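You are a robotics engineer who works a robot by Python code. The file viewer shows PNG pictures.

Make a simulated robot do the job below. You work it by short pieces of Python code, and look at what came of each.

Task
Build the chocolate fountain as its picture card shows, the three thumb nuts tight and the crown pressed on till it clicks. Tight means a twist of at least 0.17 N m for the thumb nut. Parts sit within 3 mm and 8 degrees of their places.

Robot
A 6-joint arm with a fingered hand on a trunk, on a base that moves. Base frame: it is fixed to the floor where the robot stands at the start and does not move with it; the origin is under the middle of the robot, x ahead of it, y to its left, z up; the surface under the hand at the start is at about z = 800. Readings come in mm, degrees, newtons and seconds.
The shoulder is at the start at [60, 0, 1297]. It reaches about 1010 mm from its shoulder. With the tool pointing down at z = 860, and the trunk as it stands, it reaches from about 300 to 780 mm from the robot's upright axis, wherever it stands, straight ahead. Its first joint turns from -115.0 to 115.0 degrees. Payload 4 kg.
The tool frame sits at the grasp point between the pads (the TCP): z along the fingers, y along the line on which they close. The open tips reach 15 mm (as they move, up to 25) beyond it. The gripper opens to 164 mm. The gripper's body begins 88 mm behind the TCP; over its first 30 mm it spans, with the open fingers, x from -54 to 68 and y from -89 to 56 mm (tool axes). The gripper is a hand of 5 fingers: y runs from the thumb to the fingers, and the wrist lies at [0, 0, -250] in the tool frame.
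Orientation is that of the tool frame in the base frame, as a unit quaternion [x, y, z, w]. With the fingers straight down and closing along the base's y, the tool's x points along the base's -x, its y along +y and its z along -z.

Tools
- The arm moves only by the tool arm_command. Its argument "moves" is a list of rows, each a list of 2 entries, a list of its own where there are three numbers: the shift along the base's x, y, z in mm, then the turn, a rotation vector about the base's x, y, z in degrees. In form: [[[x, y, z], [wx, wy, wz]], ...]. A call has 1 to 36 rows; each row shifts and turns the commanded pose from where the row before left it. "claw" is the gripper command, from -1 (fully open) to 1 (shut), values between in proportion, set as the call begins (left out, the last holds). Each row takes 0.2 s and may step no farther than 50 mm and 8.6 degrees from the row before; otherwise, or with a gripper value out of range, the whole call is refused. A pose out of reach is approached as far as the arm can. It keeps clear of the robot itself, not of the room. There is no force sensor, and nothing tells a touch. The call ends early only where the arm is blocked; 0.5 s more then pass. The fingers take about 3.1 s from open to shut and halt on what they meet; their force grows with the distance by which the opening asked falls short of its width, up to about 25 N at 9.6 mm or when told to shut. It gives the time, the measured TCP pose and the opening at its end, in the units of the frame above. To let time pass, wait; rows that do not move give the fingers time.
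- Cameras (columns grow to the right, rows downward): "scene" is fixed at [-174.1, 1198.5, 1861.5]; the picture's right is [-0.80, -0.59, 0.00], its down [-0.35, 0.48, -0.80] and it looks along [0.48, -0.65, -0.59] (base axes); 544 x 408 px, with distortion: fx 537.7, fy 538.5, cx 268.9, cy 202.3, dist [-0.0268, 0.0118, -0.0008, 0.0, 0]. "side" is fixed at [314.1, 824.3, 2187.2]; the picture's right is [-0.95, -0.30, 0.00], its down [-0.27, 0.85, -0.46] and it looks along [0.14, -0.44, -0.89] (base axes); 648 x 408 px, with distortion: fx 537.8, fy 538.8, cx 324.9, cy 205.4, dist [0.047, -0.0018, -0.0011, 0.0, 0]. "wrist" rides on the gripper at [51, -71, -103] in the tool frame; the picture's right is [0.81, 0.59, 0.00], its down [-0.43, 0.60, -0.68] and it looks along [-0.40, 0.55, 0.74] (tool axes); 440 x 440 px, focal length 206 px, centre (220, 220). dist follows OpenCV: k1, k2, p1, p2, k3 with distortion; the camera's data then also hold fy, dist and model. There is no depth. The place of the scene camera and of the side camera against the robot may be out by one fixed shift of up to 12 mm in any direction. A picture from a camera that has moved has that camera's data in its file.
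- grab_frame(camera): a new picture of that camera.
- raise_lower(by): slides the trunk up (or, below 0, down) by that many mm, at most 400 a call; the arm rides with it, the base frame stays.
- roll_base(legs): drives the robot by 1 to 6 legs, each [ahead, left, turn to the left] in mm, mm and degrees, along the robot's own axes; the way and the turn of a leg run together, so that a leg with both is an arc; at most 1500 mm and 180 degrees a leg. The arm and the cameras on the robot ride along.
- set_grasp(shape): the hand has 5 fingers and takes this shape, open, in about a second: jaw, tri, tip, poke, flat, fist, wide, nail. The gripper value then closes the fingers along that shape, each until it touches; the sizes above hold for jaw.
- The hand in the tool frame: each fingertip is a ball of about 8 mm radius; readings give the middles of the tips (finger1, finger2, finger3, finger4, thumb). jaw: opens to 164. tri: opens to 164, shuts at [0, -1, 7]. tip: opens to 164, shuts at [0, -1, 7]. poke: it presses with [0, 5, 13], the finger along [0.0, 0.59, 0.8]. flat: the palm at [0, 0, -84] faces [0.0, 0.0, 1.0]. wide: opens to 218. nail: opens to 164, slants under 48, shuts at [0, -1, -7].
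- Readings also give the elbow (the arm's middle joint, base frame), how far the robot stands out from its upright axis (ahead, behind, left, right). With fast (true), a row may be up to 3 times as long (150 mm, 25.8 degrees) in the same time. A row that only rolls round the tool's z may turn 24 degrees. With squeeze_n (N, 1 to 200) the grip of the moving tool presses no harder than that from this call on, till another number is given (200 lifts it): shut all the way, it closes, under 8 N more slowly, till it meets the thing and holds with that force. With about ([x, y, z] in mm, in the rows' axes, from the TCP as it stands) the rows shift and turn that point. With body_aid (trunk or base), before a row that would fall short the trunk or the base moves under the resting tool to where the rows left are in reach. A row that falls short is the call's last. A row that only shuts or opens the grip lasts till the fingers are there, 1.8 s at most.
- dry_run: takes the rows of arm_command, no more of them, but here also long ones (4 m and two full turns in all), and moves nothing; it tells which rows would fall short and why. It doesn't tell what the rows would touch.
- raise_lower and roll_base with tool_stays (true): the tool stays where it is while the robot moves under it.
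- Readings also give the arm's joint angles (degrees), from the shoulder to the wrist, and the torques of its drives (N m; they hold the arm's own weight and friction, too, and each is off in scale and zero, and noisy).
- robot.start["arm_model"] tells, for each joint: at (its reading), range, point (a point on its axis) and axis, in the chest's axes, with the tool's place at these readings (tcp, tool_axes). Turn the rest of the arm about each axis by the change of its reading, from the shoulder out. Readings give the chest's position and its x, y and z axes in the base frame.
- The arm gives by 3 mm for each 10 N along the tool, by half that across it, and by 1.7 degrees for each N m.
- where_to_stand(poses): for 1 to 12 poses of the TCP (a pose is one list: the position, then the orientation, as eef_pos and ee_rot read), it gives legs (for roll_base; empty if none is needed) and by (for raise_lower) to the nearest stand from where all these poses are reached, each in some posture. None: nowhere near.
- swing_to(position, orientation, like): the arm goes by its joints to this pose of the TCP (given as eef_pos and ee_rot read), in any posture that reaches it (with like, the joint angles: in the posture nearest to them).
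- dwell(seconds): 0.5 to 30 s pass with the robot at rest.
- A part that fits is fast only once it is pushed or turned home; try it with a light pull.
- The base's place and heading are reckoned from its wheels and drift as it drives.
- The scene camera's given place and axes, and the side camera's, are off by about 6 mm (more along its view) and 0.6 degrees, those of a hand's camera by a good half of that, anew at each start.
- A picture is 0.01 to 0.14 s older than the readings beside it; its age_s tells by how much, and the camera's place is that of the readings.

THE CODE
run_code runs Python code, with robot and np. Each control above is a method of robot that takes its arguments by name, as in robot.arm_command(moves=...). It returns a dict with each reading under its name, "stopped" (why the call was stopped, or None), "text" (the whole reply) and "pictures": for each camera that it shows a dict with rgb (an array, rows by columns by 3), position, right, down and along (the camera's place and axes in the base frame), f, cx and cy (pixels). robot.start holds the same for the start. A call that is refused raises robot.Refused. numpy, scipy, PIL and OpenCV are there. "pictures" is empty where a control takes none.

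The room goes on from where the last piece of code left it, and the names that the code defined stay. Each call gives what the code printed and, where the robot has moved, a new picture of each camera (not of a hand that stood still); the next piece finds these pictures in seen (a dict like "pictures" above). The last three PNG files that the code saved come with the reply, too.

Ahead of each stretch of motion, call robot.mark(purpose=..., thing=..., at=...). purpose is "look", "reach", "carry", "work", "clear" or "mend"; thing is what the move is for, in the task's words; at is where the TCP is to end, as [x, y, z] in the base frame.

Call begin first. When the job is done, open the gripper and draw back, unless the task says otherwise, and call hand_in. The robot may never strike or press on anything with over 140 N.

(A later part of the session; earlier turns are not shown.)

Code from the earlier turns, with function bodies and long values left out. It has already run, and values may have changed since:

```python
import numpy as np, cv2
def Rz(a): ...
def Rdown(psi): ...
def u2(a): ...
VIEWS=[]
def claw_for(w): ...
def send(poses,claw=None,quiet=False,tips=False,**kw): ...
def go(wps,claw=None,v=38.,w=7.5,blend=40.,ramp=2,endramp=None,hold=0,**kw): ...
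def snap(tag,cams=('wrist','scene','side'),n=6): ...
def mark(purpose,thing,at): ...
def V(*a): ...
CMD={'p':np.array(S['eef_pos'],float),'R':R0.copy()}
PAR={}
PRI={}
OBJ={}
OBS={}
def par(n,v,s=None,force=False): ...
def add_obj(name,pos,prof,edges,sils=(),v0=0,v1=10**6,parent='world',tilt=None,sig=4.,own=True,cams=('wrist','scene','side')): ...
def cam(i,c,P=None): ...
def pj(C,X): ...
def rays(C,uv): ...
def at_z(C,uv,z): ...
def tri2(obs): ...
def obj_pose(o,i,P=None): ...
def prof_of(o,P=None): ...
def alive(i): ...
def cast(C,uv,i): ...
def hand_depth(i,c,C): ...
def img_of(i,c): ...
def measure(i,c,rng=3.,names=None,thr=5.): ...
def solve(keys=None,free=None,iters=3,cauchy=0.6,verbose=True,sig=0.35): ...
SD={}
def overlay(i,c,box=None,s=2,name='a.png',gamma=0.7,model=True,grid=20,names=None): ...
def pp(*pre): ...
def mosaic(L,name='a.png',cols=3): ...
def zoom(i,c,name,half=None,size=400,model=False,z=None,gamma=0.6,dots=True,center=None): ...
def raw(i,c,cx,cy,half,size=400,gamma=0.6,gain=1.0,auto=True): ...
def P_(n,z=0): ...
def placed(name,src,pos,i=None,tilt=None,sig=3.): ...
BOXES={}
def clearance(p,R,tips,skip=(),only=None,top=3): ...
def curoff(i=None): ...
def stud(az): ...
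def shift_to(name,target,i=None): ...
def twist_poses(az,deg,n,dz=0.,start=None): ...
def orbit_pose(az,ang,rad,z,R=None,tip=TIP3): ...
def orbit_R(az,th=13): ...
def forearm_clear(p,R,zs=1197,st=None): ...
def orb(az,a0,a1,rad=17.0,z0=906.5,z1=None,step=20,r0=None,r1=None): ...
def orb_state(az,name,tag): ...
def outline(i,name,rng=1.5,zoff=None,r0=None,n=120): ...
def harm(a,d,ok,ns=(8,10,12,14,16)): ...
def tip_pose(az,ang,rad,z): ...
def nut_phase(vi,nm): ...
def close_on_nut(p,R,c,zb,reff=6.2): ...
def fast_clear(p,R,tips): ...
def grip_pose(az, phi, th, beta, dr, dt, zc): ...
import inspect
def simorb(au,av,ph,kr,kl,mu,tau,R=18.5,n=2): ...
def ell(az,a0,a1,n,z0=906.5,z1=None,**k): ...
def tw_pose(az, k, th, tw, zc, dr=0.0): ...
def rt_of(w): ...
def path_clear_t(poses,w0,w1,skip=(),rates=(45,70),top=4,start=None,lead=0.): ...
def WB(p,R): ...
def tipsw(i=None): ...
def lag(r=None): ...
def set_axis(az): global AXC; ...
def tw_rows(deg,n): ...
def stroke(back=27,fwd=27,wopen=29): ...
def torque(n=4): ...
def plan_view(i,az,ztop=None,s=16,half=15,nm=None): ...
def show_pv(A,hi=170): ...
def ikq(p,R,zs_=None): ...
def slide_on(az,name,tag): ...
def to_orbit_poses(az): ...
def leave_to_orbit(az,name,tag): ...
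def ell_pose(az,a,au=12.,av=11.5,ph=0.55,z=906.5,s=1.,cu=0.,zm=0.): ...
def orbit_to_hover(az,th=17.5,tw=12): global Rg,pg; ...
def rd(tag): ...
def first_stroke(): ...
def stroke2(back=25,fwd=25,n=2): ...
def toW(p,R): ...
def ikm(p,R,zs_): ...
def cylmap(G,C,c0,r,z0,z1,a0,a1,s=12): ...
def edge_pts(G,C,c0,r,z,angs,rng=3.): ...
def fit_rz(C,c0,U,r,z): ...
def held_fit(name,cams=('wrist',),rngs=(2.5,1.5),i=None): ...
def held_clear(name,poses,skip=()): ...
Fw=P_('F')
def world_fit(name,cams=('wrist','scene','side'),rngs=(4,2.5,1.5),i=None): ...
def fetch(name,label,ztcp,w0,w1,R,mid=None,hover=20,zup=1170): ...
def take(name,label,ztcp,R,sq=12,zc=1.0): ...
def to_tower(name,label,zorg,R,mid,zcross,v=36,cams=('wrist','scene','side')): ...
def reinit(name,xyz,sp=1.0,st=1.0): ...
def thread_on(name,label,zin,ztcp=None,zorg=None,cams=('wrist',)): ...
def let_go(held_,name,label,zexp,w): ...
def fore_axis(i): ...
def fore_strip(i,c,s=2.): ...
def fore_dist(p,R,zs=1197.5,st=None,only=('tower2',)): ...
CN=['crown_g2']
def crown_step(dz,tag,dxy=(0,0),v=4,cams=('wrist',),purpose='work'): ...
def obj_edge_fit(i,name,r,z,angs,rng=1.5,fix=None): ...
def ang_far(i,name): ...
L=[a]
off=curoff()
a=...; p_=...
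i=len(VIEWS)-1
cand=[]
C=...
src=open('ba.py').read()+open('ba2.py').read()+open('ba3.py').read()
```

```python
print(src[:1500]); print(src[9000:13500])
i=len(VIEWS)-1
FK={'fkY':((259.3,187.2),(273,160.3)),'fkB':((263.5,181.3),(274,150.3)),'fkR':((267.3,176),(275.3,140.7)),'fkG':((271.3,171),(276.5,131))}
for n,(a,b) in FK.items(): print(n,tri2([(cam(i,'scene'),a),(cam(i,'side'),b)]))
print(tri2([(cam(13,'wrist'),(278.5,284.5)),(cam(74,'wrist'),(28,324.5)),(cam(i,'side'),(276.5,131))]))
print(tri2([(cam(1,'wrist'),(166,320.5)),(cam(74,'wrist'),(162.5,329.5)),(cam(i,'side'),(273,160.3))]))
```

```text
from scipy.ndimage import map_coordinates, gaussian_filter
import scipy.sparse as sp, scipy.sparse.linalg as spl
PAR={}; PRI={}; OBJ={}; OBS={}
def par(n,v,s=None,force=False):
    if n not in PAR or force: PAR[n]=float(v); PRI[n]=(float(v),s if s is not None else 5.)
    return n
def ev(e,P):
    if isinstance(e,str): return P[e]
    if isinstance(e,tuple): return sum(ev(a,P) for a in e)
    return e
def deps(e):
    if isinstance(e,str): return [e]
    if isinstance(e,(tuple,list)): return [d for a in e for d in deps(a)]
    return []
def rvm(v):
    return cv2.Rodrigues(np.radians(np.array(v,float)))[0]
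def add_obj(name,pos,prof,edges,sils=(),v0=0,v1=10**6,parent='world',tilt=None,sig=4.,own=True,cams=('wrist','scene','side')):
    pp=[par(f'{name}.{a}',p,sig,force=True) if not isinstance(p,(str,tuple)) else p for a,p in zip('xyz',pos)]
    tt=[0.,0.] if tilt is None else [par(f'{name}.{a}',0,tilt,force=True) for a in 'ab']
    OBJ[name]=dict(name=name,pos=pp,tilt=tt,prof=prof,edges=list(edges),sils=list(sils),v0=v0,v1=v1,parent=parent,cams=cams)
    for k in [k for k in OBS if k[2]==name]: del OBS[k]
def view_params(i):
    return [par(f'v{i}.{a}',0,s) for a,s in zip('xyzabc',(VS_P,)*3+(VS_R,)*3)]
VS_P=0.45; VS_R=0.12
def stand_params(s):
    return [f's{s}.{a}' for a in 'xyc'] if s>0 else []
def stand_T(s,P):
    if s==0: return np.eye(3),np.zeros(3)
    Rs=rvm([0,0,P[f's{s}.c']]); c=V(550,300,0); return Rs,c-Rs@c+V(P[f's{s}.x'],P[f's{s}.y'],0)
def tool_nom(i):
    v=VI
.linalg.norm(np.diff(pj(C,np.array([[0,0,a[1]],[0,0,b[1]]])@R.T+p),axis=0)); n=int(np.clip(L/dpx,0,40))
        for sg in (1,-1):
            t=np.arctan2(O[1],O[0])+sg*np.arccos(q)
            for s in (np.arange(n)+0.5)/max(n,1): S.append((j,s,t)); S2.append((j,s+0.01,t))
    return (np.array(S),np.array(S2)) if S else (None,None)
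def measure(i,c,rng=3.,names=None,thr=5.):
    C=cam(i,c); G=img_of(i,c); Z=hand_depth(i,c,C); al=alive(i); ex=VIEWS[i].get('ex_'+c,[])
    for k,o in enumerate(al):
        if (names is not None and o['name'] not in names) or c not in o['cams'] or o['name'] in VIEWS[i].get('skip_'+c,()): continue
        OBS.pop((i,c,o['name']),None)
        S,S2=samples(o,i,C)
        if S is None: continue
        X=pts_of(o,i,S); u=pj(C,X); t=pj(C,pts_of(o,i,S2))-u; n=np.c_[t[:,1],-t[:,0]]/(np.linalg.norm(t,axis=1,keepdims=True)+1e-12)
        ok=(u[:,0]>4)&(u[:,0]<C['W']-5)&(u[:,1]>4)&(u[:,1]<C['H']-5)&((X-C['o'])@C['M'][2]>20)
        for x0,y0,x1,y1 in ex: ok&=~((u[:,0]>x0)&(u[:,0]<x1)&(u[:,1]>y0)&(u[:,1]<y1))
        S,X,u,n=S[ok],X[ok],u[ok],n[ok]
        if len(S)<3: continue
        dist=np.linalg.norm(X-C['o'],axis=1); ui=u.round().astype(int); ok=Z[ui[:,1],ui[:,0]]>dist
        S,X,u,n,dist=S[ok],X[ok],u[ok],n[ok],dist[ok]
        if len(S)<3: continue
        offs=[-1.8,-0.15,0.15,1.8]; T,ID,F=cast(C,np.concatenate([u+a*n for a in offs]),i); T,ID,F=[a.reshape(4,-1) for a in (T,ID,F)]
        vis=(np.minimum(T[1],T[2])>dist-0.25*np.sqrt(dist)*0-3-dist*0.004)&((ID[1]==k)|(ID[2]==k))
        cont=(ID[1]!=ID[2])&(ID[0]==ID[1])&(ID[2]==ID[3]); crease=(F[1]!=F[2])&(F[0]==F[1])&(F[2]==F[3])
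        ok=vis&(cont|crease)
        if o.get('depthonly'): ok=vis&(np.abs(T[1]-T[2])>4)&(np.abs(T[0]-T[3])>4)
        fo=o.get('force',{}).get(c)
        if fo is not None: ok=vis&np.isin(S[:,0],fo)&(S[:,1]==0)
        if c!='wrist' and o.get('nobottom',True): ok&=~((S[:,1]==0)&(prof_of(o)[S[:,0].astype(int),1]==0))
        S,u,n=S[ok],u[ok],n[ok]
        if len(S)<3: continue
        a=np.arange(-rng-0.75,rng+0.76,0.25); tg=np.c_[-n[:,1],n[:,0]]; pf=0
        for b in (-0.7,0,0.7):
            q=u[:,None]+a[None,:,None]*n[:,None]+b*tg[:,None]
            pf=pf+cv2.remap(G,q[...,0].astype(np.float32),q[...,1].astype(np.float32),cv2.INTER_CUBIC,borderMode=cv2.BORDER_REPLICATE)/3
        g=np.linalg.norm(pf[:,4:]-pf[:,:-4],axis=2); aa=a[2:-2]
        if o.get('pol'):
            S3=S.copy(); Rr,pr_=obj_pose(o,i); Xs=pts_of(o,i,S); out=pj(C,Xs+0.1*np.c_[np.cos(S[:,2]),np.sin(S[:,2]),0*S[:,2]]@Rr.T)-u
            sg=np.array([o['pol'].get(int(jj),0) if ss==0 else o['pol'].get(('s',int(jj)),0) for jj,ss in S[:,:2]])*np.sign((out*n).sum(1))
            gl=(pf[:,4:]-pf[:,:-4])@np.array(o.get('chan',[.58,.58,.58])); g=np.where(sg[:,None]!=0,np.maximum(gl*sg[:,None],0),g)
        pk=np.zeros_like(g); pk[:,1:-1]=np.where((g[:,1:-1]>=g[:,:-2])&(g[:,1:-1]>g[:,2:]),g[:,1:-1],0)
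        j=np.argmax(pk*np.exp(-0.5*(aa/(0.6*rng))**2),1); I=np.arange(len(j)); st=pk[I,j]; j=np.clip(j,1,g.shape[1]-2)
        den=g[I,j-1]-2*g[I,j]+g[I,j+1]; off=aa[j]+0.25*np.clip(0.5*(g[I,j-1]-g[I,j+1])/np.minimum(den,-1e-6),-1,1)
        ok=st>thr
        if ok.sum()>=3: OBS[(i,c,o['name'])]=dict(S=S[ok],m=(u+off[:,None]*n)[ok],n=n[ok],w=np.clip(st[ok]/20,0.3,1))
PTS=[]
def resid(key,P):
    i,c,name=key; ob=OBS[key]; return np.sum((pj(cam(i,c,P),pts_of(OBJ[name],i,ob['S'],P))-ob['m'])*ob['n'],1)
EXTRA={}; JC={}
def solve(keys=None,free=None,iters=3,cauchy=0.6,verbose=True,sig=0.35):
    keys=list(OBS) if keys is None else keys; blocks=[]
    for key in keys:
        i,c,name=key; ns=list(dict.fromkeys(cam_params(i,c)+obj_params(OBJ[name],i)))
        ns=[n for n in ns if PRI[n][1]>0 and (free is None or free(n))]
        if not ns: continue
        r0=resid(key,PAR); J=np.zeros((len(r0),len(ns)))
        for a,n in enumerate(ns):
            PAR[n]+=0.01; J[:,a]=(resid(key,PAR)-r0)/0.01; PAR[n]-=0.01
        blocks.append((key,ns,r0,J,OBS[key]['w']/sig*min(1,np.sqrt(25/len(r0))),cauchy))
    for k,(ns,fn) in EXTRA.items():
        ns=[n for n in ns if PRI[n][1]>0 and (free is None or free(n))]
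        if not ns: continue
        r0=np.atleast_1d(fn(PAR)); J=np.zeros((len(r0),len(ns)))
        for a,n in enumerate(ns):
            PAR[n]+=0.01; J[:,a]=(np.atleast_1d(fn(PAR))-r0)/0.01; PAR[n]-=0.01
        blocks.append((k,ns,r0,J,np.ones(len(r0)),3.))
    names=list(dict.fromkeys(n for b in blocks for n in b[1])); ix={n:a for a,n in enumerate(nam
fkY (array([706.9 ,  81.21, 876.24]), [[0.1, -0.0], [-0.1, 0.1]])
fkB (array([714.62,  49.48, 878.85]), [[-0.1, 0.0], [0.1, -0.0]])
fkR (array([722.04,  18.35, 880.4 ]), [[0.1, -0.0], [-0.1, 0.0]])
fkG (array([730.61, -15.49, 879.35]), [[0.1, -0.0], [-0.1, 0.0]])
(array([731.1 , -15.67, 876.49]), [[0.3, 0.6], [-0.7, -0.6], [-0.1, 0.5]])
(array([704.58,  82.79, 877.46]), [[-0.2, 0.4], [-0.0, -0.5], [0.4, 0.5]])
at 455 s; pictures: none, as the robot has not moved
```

```python
par('Fork.rh',5.5,0.5); par('Fork.rs',1.6,0); par('Fork.L',-46,0,force=True); par('Fork.Hs',80,0,force=True)
FPROF=[(0.,'Fork.L'),('Fork.rh','Fork.L'),('Fork.rh',0.),('Fork.rs',0.),('Fork.rs','Fork.Hs'),(0.,'Fork.Hs')]
for n,p in dict(fkY=(704.6,82.8,877),fkB=(713.5,50,877),fkR=(722.3,17.3,877),fkG=(731.1,-15.7,877)).items():
    add_obj(n,list(p),FPROF,[2],[1],tilt=1.5,sig=2.); OBJ[n]['nobottom']=False
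def rod_measure(i,c,name,rng=2.,thr=6.,parts=('h','s'),zr=None):
    o=OBJ[name]; C=cam(i,c); G=img_of(i,c); Z=hand_depth(i,c,C); R,p=obj_pose(o,i); pr=prof_of(o); zb,zt=pr[0,1],pr[5,1]
    zs=np.r_[np.arange(zb+3,-3,2.5) if 'h' in parts else [],np.arange(5,zt-2,2.5) if 's' in parts else []]
    if zr is not None: zs=zs[(zs>zr[0])&(zs<zr[1])]
    rad=np.where(zs<0,pr[1,0],pr[3,0]); X=p+zs[:,None]*R[:,2]; u=pj(C,X); t=pj(C,X+0.1*R[:,2])-u; n=np.c_[t[:,1],-t[:,0]]/np.linalg.norm(t,axis=1,keepdims=True)
    ok=(u[:,0]>12)&(u[:,0]<C['W']-13)&(u[:,1]>6)&(u[:,1]<C['H']-7)&((X-C['o'])@C['M'][2]>20)
    S=[];M=[];N=[];Wt=[]
    if ok.any():
        T,ID,F=cast(C,u,i); dist=np.linalg.norm(X-C['o'],axis=1); k=[q['name'] for q in alive(i)].index(name)
        for a in np.where(ok)[0]:
            e=np.cross(R[:,2],X[a]-C['o']); e/=np.linalg.norm(e); h1,h2=sorted([(pj(C,X[a]+sg*rad[a]*e)[0]-u[a])@n[a] for sg in (1,-1)]); h1=min(h1,-0.75); h2=max(h2,0.75)
            q=(u[a]+np.array([h1-1,0,h2+1])[:,None]*n[a]).round().astype(int).clip(0,[C['W']-1,C['H']-1])
            if (Z[q[:,1],q[:,0]]<dist[a]).any() or ID[a]!=k: continue
            if zs[a]>0 and F[a]%100!=3: continue
            s=np.arange(-rng,rng+.01,.125); tg=V(-n[a,1],n[a,0]); g=[]
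            for h in (h1,h2):
                pf=[sum(cv2.remap(G,*[(u[a]+(s+h+d)[:,None]*n[a]+b*tg)[None,:,x].astype(np.float32) for x in (0,1)],cv2.INTER_CUBIC)[0] for b in (-.6,0,.6))/3 for d in (-.5,.5)]
                g.append(np.linalg.norm(pf[1]-pf[0],axis=1))
            sc=np.sqrt(g[0]*g[1]); j=np.argmax(sc*np.exp(-0.5*(s/rng)**2))
            if sc[j]<thr or j in (0,len(s)-1): continue
            lo=j
            while lo>0 and sc[lo-1]>0.6*sc[j]: lo-=1
            hi=j
            while hi<len(s)-1 and sc[hi+1]>0.6*sc[j]: hi+=1
            w=sc[lo:hi+1]-0.6*sc[j]; off=(w*s[lo:hi+1]).sum()/w.sum()
            S.append((5,(zt-zs[a])/(zt-zb),0.)); M.append(u[a]+off*n[a]); N.append(n[a]); Wt.append(np.clip(sc[j]/20,.3,1))
    if len(S)>=2:
        new=dict(S=np.array(S),m=np.array(M),n=np.array(N),w=np.array(Wt)); old=OBS.get((i,c,name))
        OBS[(i,c,name)]=new if old is None else {kk:np.concatenate([old[kk],new[kk]]) for kk in new}
def fork_obs(i,c,name,rng,**k):
    OBS.pop((i,c,name),None)
    if c=='wrist': measure(i,c,rng,names=[name])
    rod_measure(i,c,name,rng if c=='wrist' else rng*0.6,**k)
FN=['fkY','fkB','fkR','fkG']; i=len(VIEWS)-1
FV=[(i,'scene'),(i,'side'),(0,'scene'),(0,'side')]+[(k,'wrist') for k in (1,2,10,13,25,26,28,74,75,77,93,94,123,124,117,133,140)]
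for rng in (3.,2.,1.2):
    for k,c in FV:
        for n in FN: fork_obs(k,c,n,rng)
    solve([kk for kk in OBS if kk[2] in FN],free=lambda n:n.split('.')[0] in FN+['Fork'],verbose=False)
def fork_print(n,i=None):
    i=len(VIEWS)-1 if i is None else i; R_,p_=obj_pose(OBJ[n],i); print(n,p_.round(2),'tilt',np.degrees(R_[:2,2]).round(2),'sd',np.round([SD.get(f'{n}.{a}',-1) for a in 'xyzab'],2))
for n in FN: fork_print(n)
pp('Fork'); pp('Hold'); pp('hB','hG','hY','hR')
mosaic([overlay(13,'wrist',(240,230,340,330),6,None,0.8,True,names=FN),overlay(26,'wrist',(220,140,320,240),6,None,0.8,True,names=FN),overlay(74,'wrist',(0,240,180,420),3.3,None,0.8,True,names=FN),overlay(i,'scene',(230,140,300,210),8.5,None,0.8,True,names=FN),overlay(i,'side',(245,105,315,175),8.5,None,0.8,True,names=FN),overlay(133,'wrist',(370,120,440,190),8.5,None,0.8,True,names=FN)],'a.png',3)
```

```text
fkY [705.72  83.43 877.41] tilt [0.2  0.27] sd [0.07 0.07 0.12 0.15 0.12]
fkB [714.26  50.8  877.14] tilt [-0.2   0.25] sd [0.11 0.11 0.57 0.21 0.2 ]
fkR [723.02  17.4  876.63] tilt [0.04 0.01] sd [0.09 0.06 0.81 0.09 0.14]
fkG [731.3  -15.58 876.71] tilt [ 0.49 -0.21] sd [0.07 0.05 0.17 0.08 0.13]
Fork .rh=5.60(0.03) .rs=1.60(-1.00) .L=-46.00(-1.00) .Hs=80.00(-1.00)
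Hold .ro=11.97(0.01) .ri=6.67(0.01) .h=27.73(0.04)
hB .x=431.95(0.06) .y=374.64(0.07)
hG .x=417.73(0.06) .y=455.37(0.06)
hY .x=403.50(0.06) .y=536.12(0.07)
hR .x=389.31(0.08) .y=616.90(0.08)
at 455 s; pictures: a.png
```

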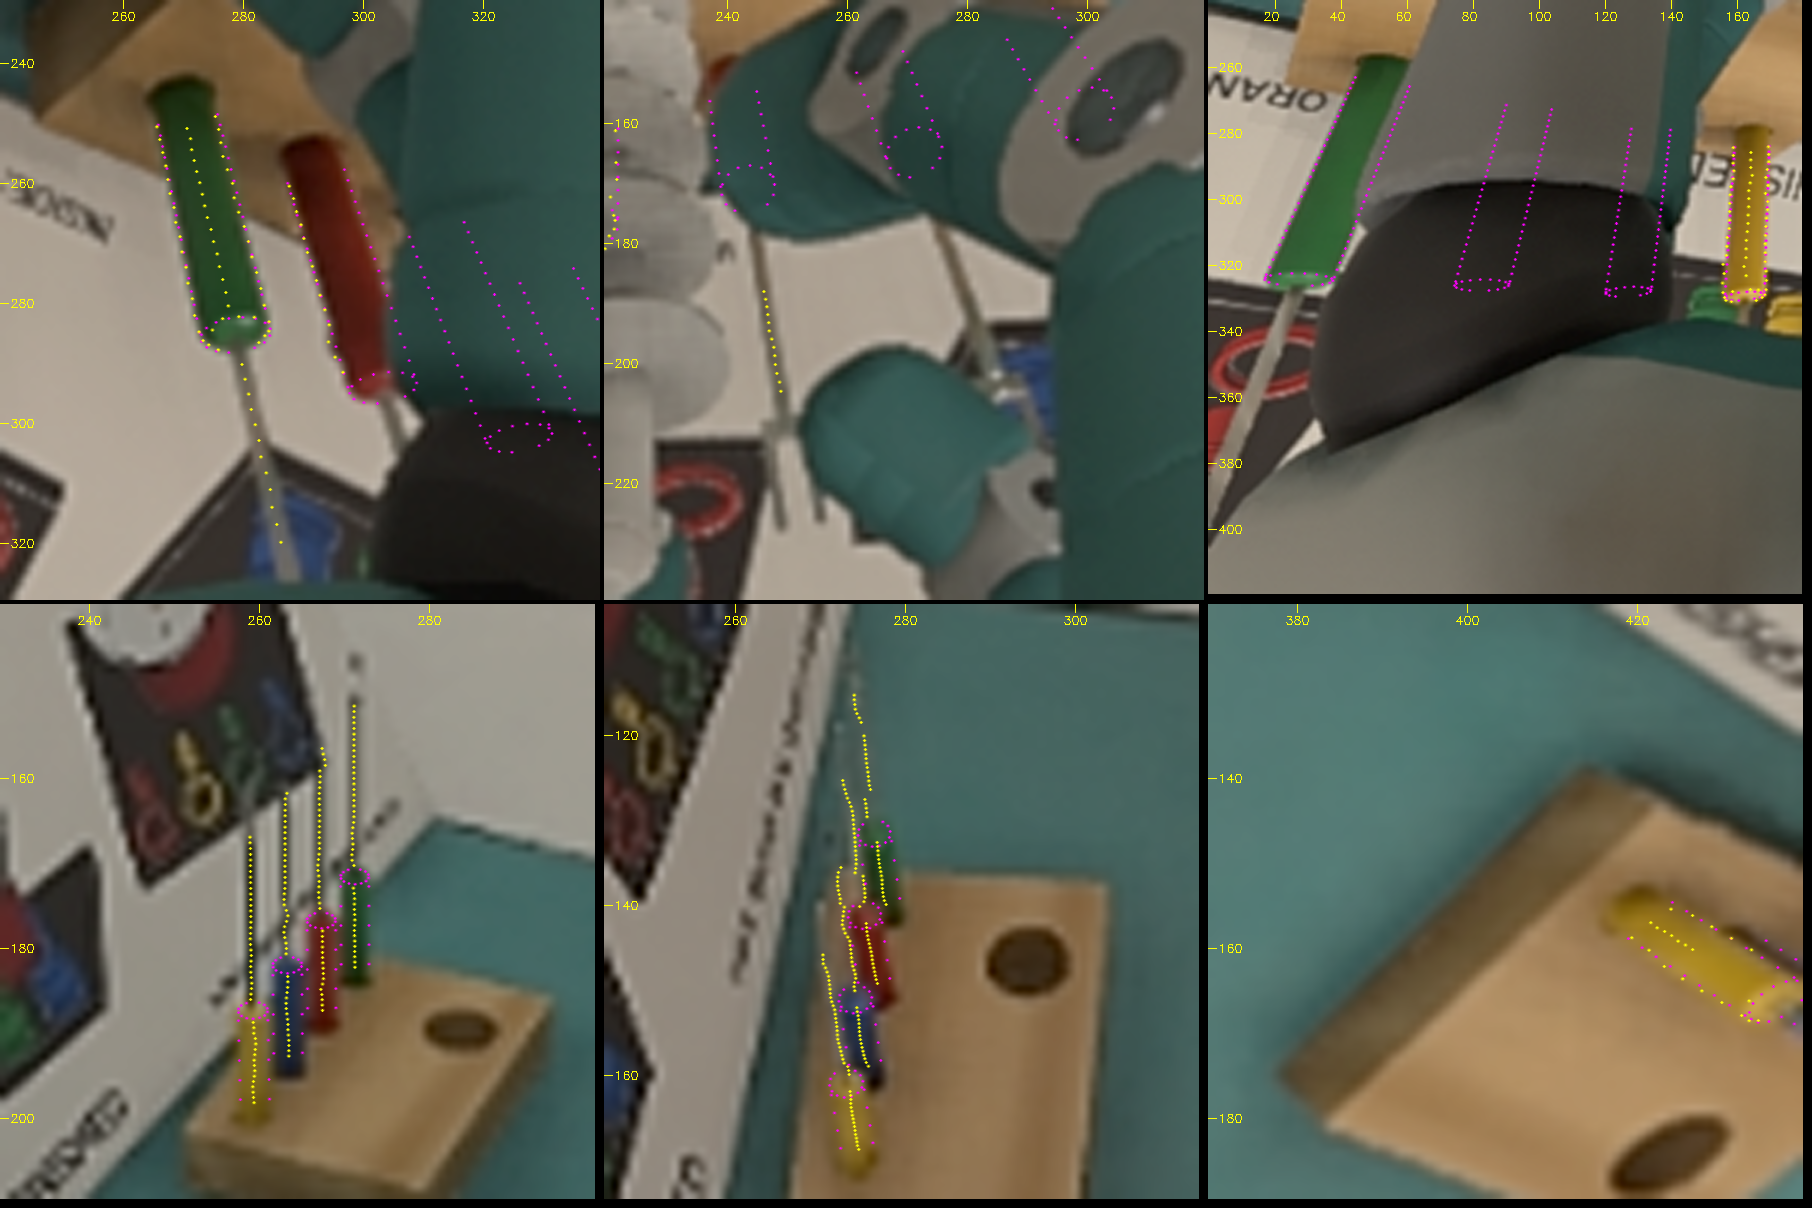

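```python
def on_plane(C,uv,p,n):
    d=rays(C,uv)[0]; return C['o']+d*((p-C['o'])@n)/(d@n)
pR=P_('fkR',877)
for uv in ((249,227.5),(255.7,226.3),(246.7,210.5),(252.5,210)):
    X=on_plane(cam(26,'wrist'),uv,pR,u2(14.5)); print(uv,(X-pR).round(1))
print('scene green top',on_plane(cam(i,'scene'),(271.4,145.2),P_('fkG',877),u2(124)).round(1))
print('platform',[np.round(at_z(cam(i,'side'),uv,z)).tolist() for uv in ((446,203),(412,332)) for z in (1030,1060,1095)])
print(tri2([(cam(i,'side'),(413,331)),(cam(i,'scene'),(320,278))]))
def fork_face(k,c,n,s=10):
    C=cam(k,c); R_,p_=obj_pose(OBJ[n],k); e=np.cross(R_[:,2],p_-C['o']); e/=np.linalg.norm(e); A,Z=np.meshgrid(np.arange(-12,12,1/s),np.arange(120,60,-1/s))
    u=pj(C,p_+A.ravel()[:,None]*e+Z.ravel()[:,None]*R_[:,2]).reshape(*A.shape,2).astype(np.float32); d=VIEWS[k][c]; G=np.asarray(d.get('f32',d['rgb']),np.float32)
    M=(np.clip(cv2.remap(G,u[...,0],u[...,1],cv2.INTER_LANCZOS4)/255,0,1)**0.8*255).astype(np.uint8).copy()
    for zz in range(60,121,10): cv2.putText(M,str(zz),(2,int((120-zz)*s)+4),0,0.4,(255,255,0),1)
    cv2.putText(M,f'{n} {k} az{np.degrees(np.arctan2(e[1],e[0])):.0f}',(40,14),0,0.45,(255,0,255),1); return M
mosaic([fork_face(k,'wrist',n) for k in (25,26,28) for n in FN],'a.png',6)
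cv=[(k,v['tag']) for k,v in enumerate(VIEWS) if v['tag'] in ('tierS_g_over','crown_g_over','aug_hover','aug_up','st2_hover')]
print(cv)
mosaic([raw(147,'wrist',265,262,40,600,gamma=0.9),raw(25,'wrist',330,215,70,600,gamma=0.9),raw(28,'wrist',330,235,70,600,gamma=0.9)],'b.png',3)
```

```text
(249, 227.5) [ 0.8 -2.9 99.8]
(255.7, 226.3) [-0.8  3.  99.8]
(246.7, 210.5) [ 0.7 -2.9 75.9]
(252.5, 210) [-0.7  2.7 76.8]
scene green top [730.9 -15.9 978.4]
platform [[220.0, 157.0, 1030.0], [222.0, 175.0, 1060.0], [225.0, 195.0, 1095.0], [227.0, 488.0, 1030.0], [230.0, 496.0, 1060.0], [232.0, 507.0, 1095.0]]
(array([ 227.33,  494.75, 1069.23]), [[0.9, -0.5], [-1.0, 0.3]])
[(25, 'aug_hover'), (28, 'aug_up'), (78, 'st2_hover'), (86, 'st2_hover'), (147, 'tierS_g_over'), (154, 'crown_g_over')]
at 455 s; pictures: a.png, b.png
```

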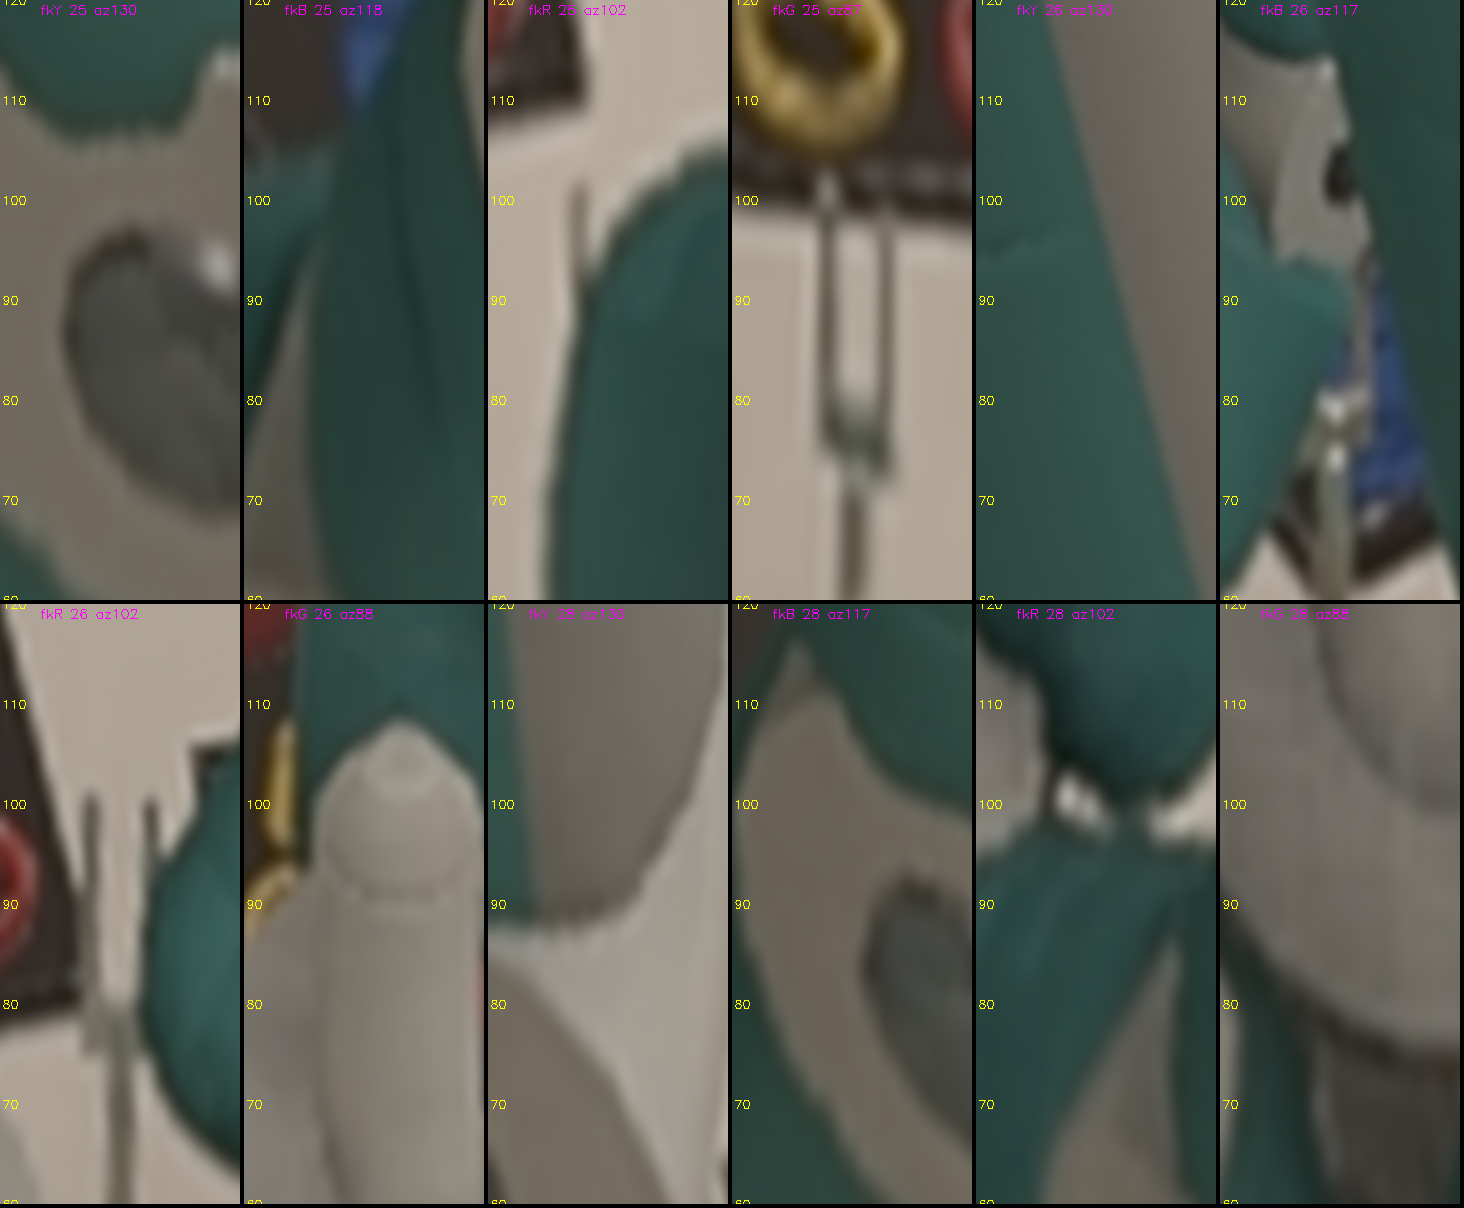

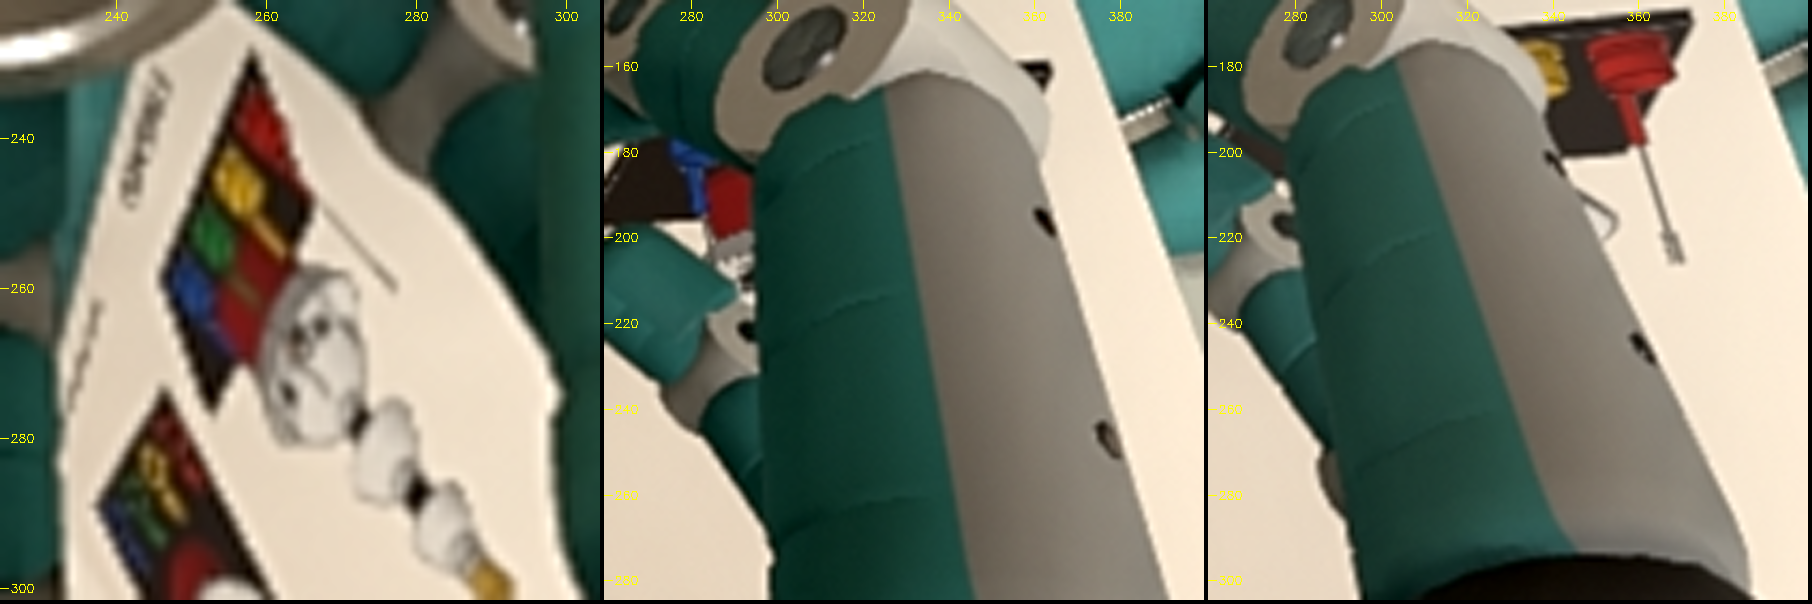

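```python
for k_ in ('fY','fB','fR','fG'): BOXES.pop(k_,None)
PAR['Fork.Hs']=76.; PRI['Fork.Hs']=(76.,0)
def tine_box(n,az_=104.5):
    R_,p_=obj_pose(OBJ[n],len(VIEWS)-1); BOXES['t_'+n[:3]]=(p_+89*R_[:,2],R_@Rz(az_),V(4,1.5,13))
for n in FN: tine_box(n)
RY=Rdown(-93.5)
for n,ps in (('fkY',-93.5),('fkG',-57.5),('fkG',-129.5),('fkR',-57.5),('fkB',-57.5)):
    sk={'fkY':(),'fkG':('fkY','t_fkY'),'fkR':('fkY','t_fkY','fkG','t_fkG'),'fkB':('fkY','t_fkY','fkG','t_fkG','fkR','t_fkR')}[n]
    print(n,ps,clearance(P_(n,902),Rdown(ps),19.5,skip=sk,top=6),ikq(P_(n,902),Rdown(ps)))
for h,ps in (('hY',-98),('hG',-62),('hR',-62),('hB',-62),('hG',-134),('hB',-98)):
    for z in (918,950): print(h,ps,z,clearance(P_(h,z),Rdown(ps),19.5,top=3),ikq(P_(h,z),Rdown(ps)))
mark('clear','crown',CMD['p']+V(0,0,30))
send([(CMD['p']-V(0,0,0.8),CMD['R'])],claw_for(66),quiet=True)
go([(CMD['p']+V(0,0,32),CMD['R'])],v=14,ramp=1,endramp=0,tips=True)
snap('crown_done'); i=len(VIEWS)-1
placed('crown2',CN[-1],[Fw[0],Fw[1],1128.3],tilt=1.0,sig=1.5); world_fit('crown2',rngs=(2.5,1.5))
mosaic([zoom(i,'wrist','crown2',70,size=600,model=True),zoom(i,'scene','crown2',30,size=600,model=True)],'b.png',2)
```

```text
fkY -93.5 [(6.6, 't_fkY', 'palm'), (6.9, 't_fkB', 'palm'), (8.8, 'fkY', 'f2dist'), (8.9, 'fkB', 'f3dist'), (16.4, 't_fkR', 'palm'), (28.4, 'fkR', 'f3prox')] [20.0, 50.0, 0.0, 83.0, 0.0, 47.0, -16.0]
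fkG -57.5 [(7.3, 't_fkG', 'palm'), (7.4, 't_fkR', 'palm'), (8.7, 'fkG', 'f3dist'), (8.9, 'fkR', 'f2dist'), (16.7, 't_fkB', 'palm'), (29.0, 'fkB', 'f1prox')] [27.0, 59.0, 0.0, 65.0, -0.0, 56.0, -59.0]
fkG -129.5 [(7.3, 't_fkG', 'palm'), (7.5, 't_fkR', 'palm'), (8.7, 'fkG', 'f2dist'), (8.9, 'fkR', 'f1dist'), (16.7, 't_fkB', 'palm'), (28.9, 'fkB', 'f5prox')] [27.0, 59.0, 0.0, 65.0, -0.0, 56.0, 13.0]
fkR -57.5 [(6.8, 't_fkB', 'palm'), (7.4, 't_fkR', 'palm'), (8.9, 'fkR', 'f3dist'), (9.4, 'fkB', 'f1dist'), (52.5, 'card', 'f3mid'), (60.5, 'block', 'f1dist')] [24.0, 56.0, 0.0, 71.0, 0.0, 53.0, -57.0]
fkB -57.5 [(6.9, 't_fkB', 'palm'), (8.8, 'fkB', 'f1dist'), (54.6, 'card', 'f3mid'), (60.5, 'block', 'f1dist'), (89.2, 'table', 'f1dist'), (187.5, 'wall', 'f3prox')] [22.0, 52.0, 0.0, 78.0, 0.0, 50.0, -54.0]
hY -98 918 [(6.8, 'basin', 'f2mid'), (30.1, 'tierL2', 'f2mid'), (37.0, 'tierM2', 'palm')] [-41.0, 21.0, 0.0, 133.0, -0.0, 26.0, 49.0]
hY -98 950 [(28.9, 'basin', 'f2dist'), (42.5, 'tierL2', 'f2mid'), (43.0, 'tierM2', 'f2prox')] [-41.0, 16.0, 0.0, 133.0, -0.0, 31.0, 49.0]
hG -62 918 [(6.8, 'basin', 'f3mid'), (30.1, 'tierL2', 'f3mid'), (37.0, 'tierM2', 'palm')] [-29.0, 17.0, 0.0, 139.0, -0.0, 24.0, 1.0]
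hG -62 950 [(28.9, 'basin', 'f3dist'), (42.5, 'tierL2', 'f3mid'), (43.0, 'tierM2', 'f3prox')] [-29.0, 12.0, 0.0, 139.0, -0.0, 29.0, 1.0]
hR -62 918 [(35.6, 'basin', 'f3mid'), (51.8, 'cupR2', 'f5dist'), (58.2, 'tierL2', 'f3prox')] [-51.0, 26.0, 0.0, 124.0, -0.0, 30.0, 23.0]
hR -62 950 [(52.8, 'basin', 'f3mid'), (71.5, 'tierL2', 'f3mid'), (73.2, 'tierM2', 'f3prox')] [-51.0, 21.0, 0.0, 125.0, -0.0, 34.0, 23.0]
hB -62 918 [(34.6, 'basin', 'f2mid'), (51.7, 'cupB2', 'f5dist'), (56.7, 'tierL2', 'f2prox')] [-15.0, 16.0, 0.0, 142.0, -0.0, 22.0, -13.0]
hB -62 950 [(52.1, 'basin', 'f2mid'), (70.5, 'tierL2', 'f2mid'), (71.7, 'tierM2', 'f2prox')] [-15.0, 10.0, 0.0, 142.0, -0.0, 28.0, -13.0]
hG -134 918 [(6.8, 'basin', 'f2mid'), (30.1, 'tierL2', 'f2mid'), (37.0, 'tierM2', 'palm')] [-29.0, 17.0, 0.0, 139.0, -0.0, 24.0, 73.0]
hG -134 950 [(28.9, 'basin', 'f2dist'), (42.5, 'tierL2', 'f2mid'), (43.0, 'tierM2', 'f2prox')] [-29.0, 12.0, 0.0, 139.0, -0.0, 29.0, 73.0]
hB -98 918 [(35.8, 'basin', 'f2mid'), (51.7, 'cupB2', 'f5dist'), (58.3, 'tierL2', 'f2prox')] [-15.0, 16.0, 0.0, 142.0, -0.0, 22.0, 23.0]
hB -98 950 [(52.9, 'basin', 'f2mid'), (71.6, 'tierL2', 'f2mid'), (73.3, 'tierM2', 'f2prox')] [-15.0, 10.0, 0.0, 142.0, -0.0, 28.0, 23.0]
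t=457.1 pos=[564.0, 523.5, 1181.5] d=[1.6, 0.5, 2.4] dR=[-0.1, -0.05, 0.47] yaw=-127.7 w=67.5 q=[-27.8, 10.9, 0.0, 99.3, 0.0, 69.7, 65.4] tq=[1.18, -15.94, 0.8, -10.0, 0.0, 0.1, -0.05] zs=1198.0 
   tips [[38.9, -12.9, 6.1], [23.7, 33.0, 7.4], [-24.2, 33.3, 6.5], [-38.1, -11.9, 5.5], [0.2, -40.7, 5.6]]
crown2 at [ 563.39  522.87 1128.01] -F [0.09 0.08] tilt [-0.08  0.03] sd z 0.47 tcp [ 564.56  521.96 1182.88] off [ 2.34 -1.13  3.81]
at 457 s; pictures: scene, wrist, side, b.png
```

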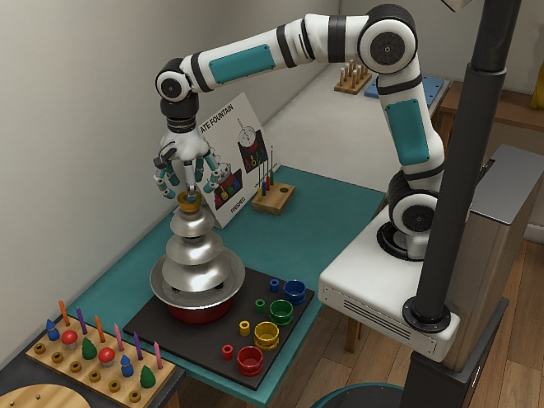

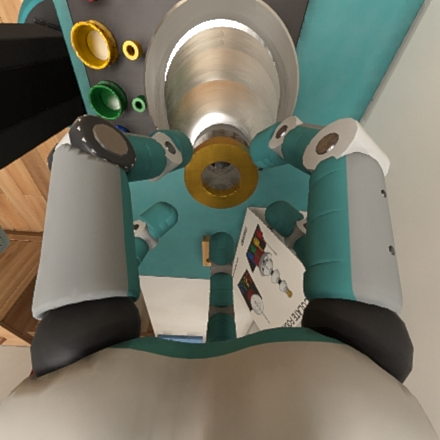

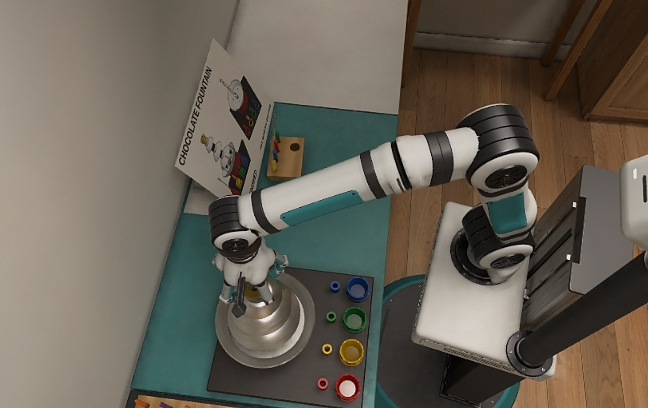

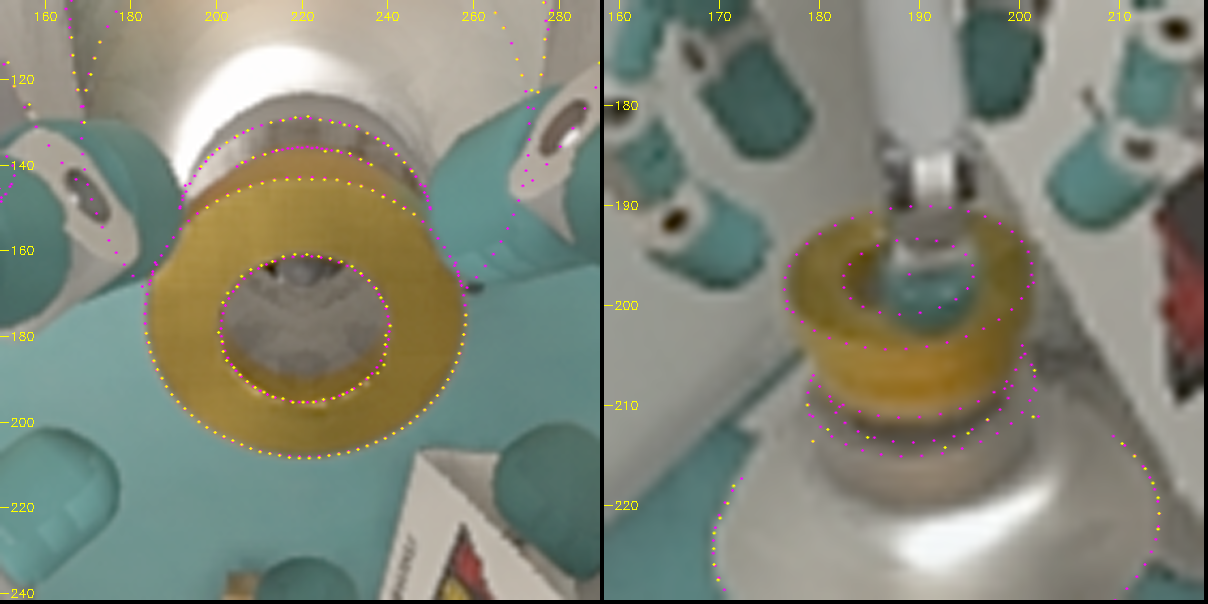

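```python
import inspect
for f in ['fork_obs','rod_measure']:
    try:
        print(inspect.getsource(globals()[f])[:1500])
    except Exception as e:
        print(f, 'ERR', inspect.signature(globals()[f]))
print(FN, FPROF)
for n in FN: 
    fork_print(n)
o=OBJ['fkY']; print({k:v for k,v in o.items()})
print({k:(round(v,2),round(SD.get(k,-1),2)) for k,v in PAR.items() if 'ork' in k or k.startswith('h') or k.startswith('H')})
print({k:v for k,v in OBJ['hY'].items()})
print(BOXES.keys())
```

```text
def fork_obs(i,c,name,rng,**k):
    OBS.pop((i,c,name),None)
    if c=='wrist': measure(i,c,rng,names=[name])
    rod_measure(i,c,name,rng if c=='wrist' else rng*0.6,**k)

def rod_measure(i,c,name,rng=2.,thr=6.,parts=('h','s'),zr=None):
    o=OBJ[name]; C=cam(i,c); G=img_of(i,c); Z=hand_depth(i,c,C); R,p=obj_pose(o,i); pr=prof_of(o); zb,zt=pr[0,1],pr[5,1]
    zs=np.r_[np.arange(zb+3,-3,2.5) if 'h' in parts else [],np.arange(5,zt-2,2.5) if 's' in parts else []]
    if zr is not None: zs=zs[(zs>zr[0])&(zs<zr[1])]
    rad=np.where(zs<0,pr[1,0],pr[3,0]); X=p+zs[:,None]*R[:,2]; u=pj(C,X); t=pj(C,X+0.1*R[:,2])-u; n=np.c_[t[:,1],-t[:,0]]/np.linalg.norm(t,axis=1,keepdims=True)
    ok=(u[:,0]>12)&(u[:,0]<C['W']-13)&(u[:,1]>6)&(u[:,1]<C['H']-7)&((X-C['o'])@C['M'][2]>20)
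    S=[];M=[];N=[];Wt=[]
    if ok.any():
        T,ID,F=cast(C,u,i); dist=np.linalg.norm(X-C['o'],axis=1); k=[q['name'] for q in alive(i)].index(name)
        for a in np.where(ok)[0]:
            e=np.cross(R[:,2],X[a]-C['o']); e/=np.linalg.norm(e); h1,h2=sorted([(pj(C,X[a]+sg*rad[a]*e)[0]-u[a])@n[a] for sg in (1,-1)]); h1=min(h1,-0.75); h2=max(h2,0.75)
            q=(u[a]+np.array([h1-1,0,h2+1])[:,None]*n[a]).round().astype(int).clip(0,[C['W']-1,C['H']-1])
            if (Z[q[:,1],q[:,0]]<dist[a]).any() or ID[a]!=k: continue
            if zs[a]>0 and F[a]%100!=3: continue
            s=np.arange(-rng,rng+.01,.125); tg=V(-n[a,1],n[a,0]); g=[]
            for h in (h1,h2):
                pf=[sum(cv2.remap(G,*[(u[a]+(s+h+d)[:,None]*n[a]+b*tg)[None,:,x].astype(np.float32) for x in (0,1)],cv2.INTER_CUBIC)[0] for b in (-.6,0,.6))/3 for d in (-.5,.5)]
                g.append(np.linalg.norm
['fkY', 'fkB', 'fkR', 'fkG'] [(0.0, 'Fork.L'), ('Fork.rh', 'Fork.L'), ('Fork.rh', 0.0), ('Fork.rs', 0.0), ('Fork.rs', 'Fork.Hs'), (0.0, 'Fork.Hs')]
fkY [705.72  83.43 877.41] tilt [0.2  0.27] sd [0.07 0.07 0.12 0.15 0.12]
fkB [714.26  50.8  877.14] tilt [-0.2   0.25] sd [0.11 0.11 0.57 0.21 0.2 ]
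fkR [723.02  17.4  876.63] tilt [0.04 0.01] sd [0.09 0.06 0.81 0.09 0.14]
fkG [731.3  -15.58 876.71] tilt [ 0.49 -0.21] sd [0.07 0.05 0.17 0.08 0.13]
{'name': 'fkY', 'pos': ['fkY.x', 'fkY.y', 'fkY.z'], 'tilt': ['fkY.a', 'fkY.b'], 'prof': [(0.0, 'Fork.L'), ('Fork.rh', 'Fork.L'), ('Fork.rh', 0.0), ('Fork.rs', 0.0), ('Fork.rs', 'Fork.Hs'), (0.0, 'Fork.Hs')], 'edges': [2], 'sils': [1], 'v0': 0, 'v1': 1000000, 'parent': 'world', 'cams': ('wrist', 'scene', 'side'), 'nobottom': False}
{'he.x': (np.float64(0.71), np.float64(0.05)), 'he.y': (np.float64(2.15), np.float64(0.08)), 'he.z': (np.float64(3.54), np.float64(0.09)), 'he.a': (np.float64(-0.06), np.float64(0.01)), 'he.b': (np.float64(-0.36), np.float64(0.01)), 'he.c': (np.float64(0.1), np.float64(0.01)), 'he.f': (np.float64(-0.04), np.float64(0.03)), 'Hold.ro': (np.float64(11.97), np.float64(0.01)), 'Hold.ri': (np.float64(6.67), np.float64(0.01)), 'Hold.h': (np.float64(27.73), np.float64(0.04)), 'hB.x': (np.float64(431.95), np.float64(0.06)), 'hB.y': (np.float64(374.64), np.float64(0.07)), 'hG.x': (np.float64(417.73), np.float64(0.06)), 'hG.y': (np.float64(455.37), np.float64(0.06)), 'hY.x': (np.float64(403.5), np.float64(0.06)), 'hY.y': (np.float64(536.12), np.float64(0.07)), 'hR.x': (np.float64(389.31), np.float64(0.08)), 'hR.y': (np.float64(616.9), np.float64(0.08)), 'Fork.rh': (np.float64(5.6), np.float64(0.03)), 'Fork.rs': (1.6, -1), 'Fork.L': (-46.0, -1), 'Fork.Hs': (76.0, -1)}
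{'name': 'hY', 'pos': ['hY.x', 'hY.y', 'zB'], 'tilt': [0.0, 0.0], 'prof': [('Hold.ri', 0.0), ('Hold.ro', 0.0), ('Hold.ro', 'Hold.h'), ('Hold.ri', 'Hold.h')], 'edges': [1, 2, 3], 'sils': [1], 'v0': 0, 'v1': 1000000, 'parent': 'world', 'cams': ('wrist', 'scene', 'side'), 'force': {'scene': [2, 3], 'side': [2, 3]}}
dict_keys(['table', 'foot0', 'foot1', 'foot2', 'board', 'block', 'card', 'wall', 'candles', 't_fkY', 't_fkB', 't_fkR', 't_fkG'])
at 457 s; pictures: none, as the robot has not moved
```

```python
i=len(VIEWS)-1
print(i, VIEWS[i].keys())
overlay(i,'scene',None,2,'a.png',0.8,False,40,[])
overlay(i,'side',None,2,'b.png',0.8,False,40,[])
import os
print(sorted(os.listdir('.'))[:100])
```

```text
170 dict_keys(['tag', 'r', 'stand', 'wrist', 'scene', 'side', 'nom'])
['.link', '.mark', '.new', '.shown', 'a.png', 'b.png', 'ba.py', 'ba2.py', 'ba3.py', 'c.png', 'col.py', 'cur_scene.png', 'cur_side.png', 'cur_wrist.png', 'kin.py', 'mot.py', 'now.json', 'pics', 'printed.txt']
at 457 s; pictures: a.png, b.png
```

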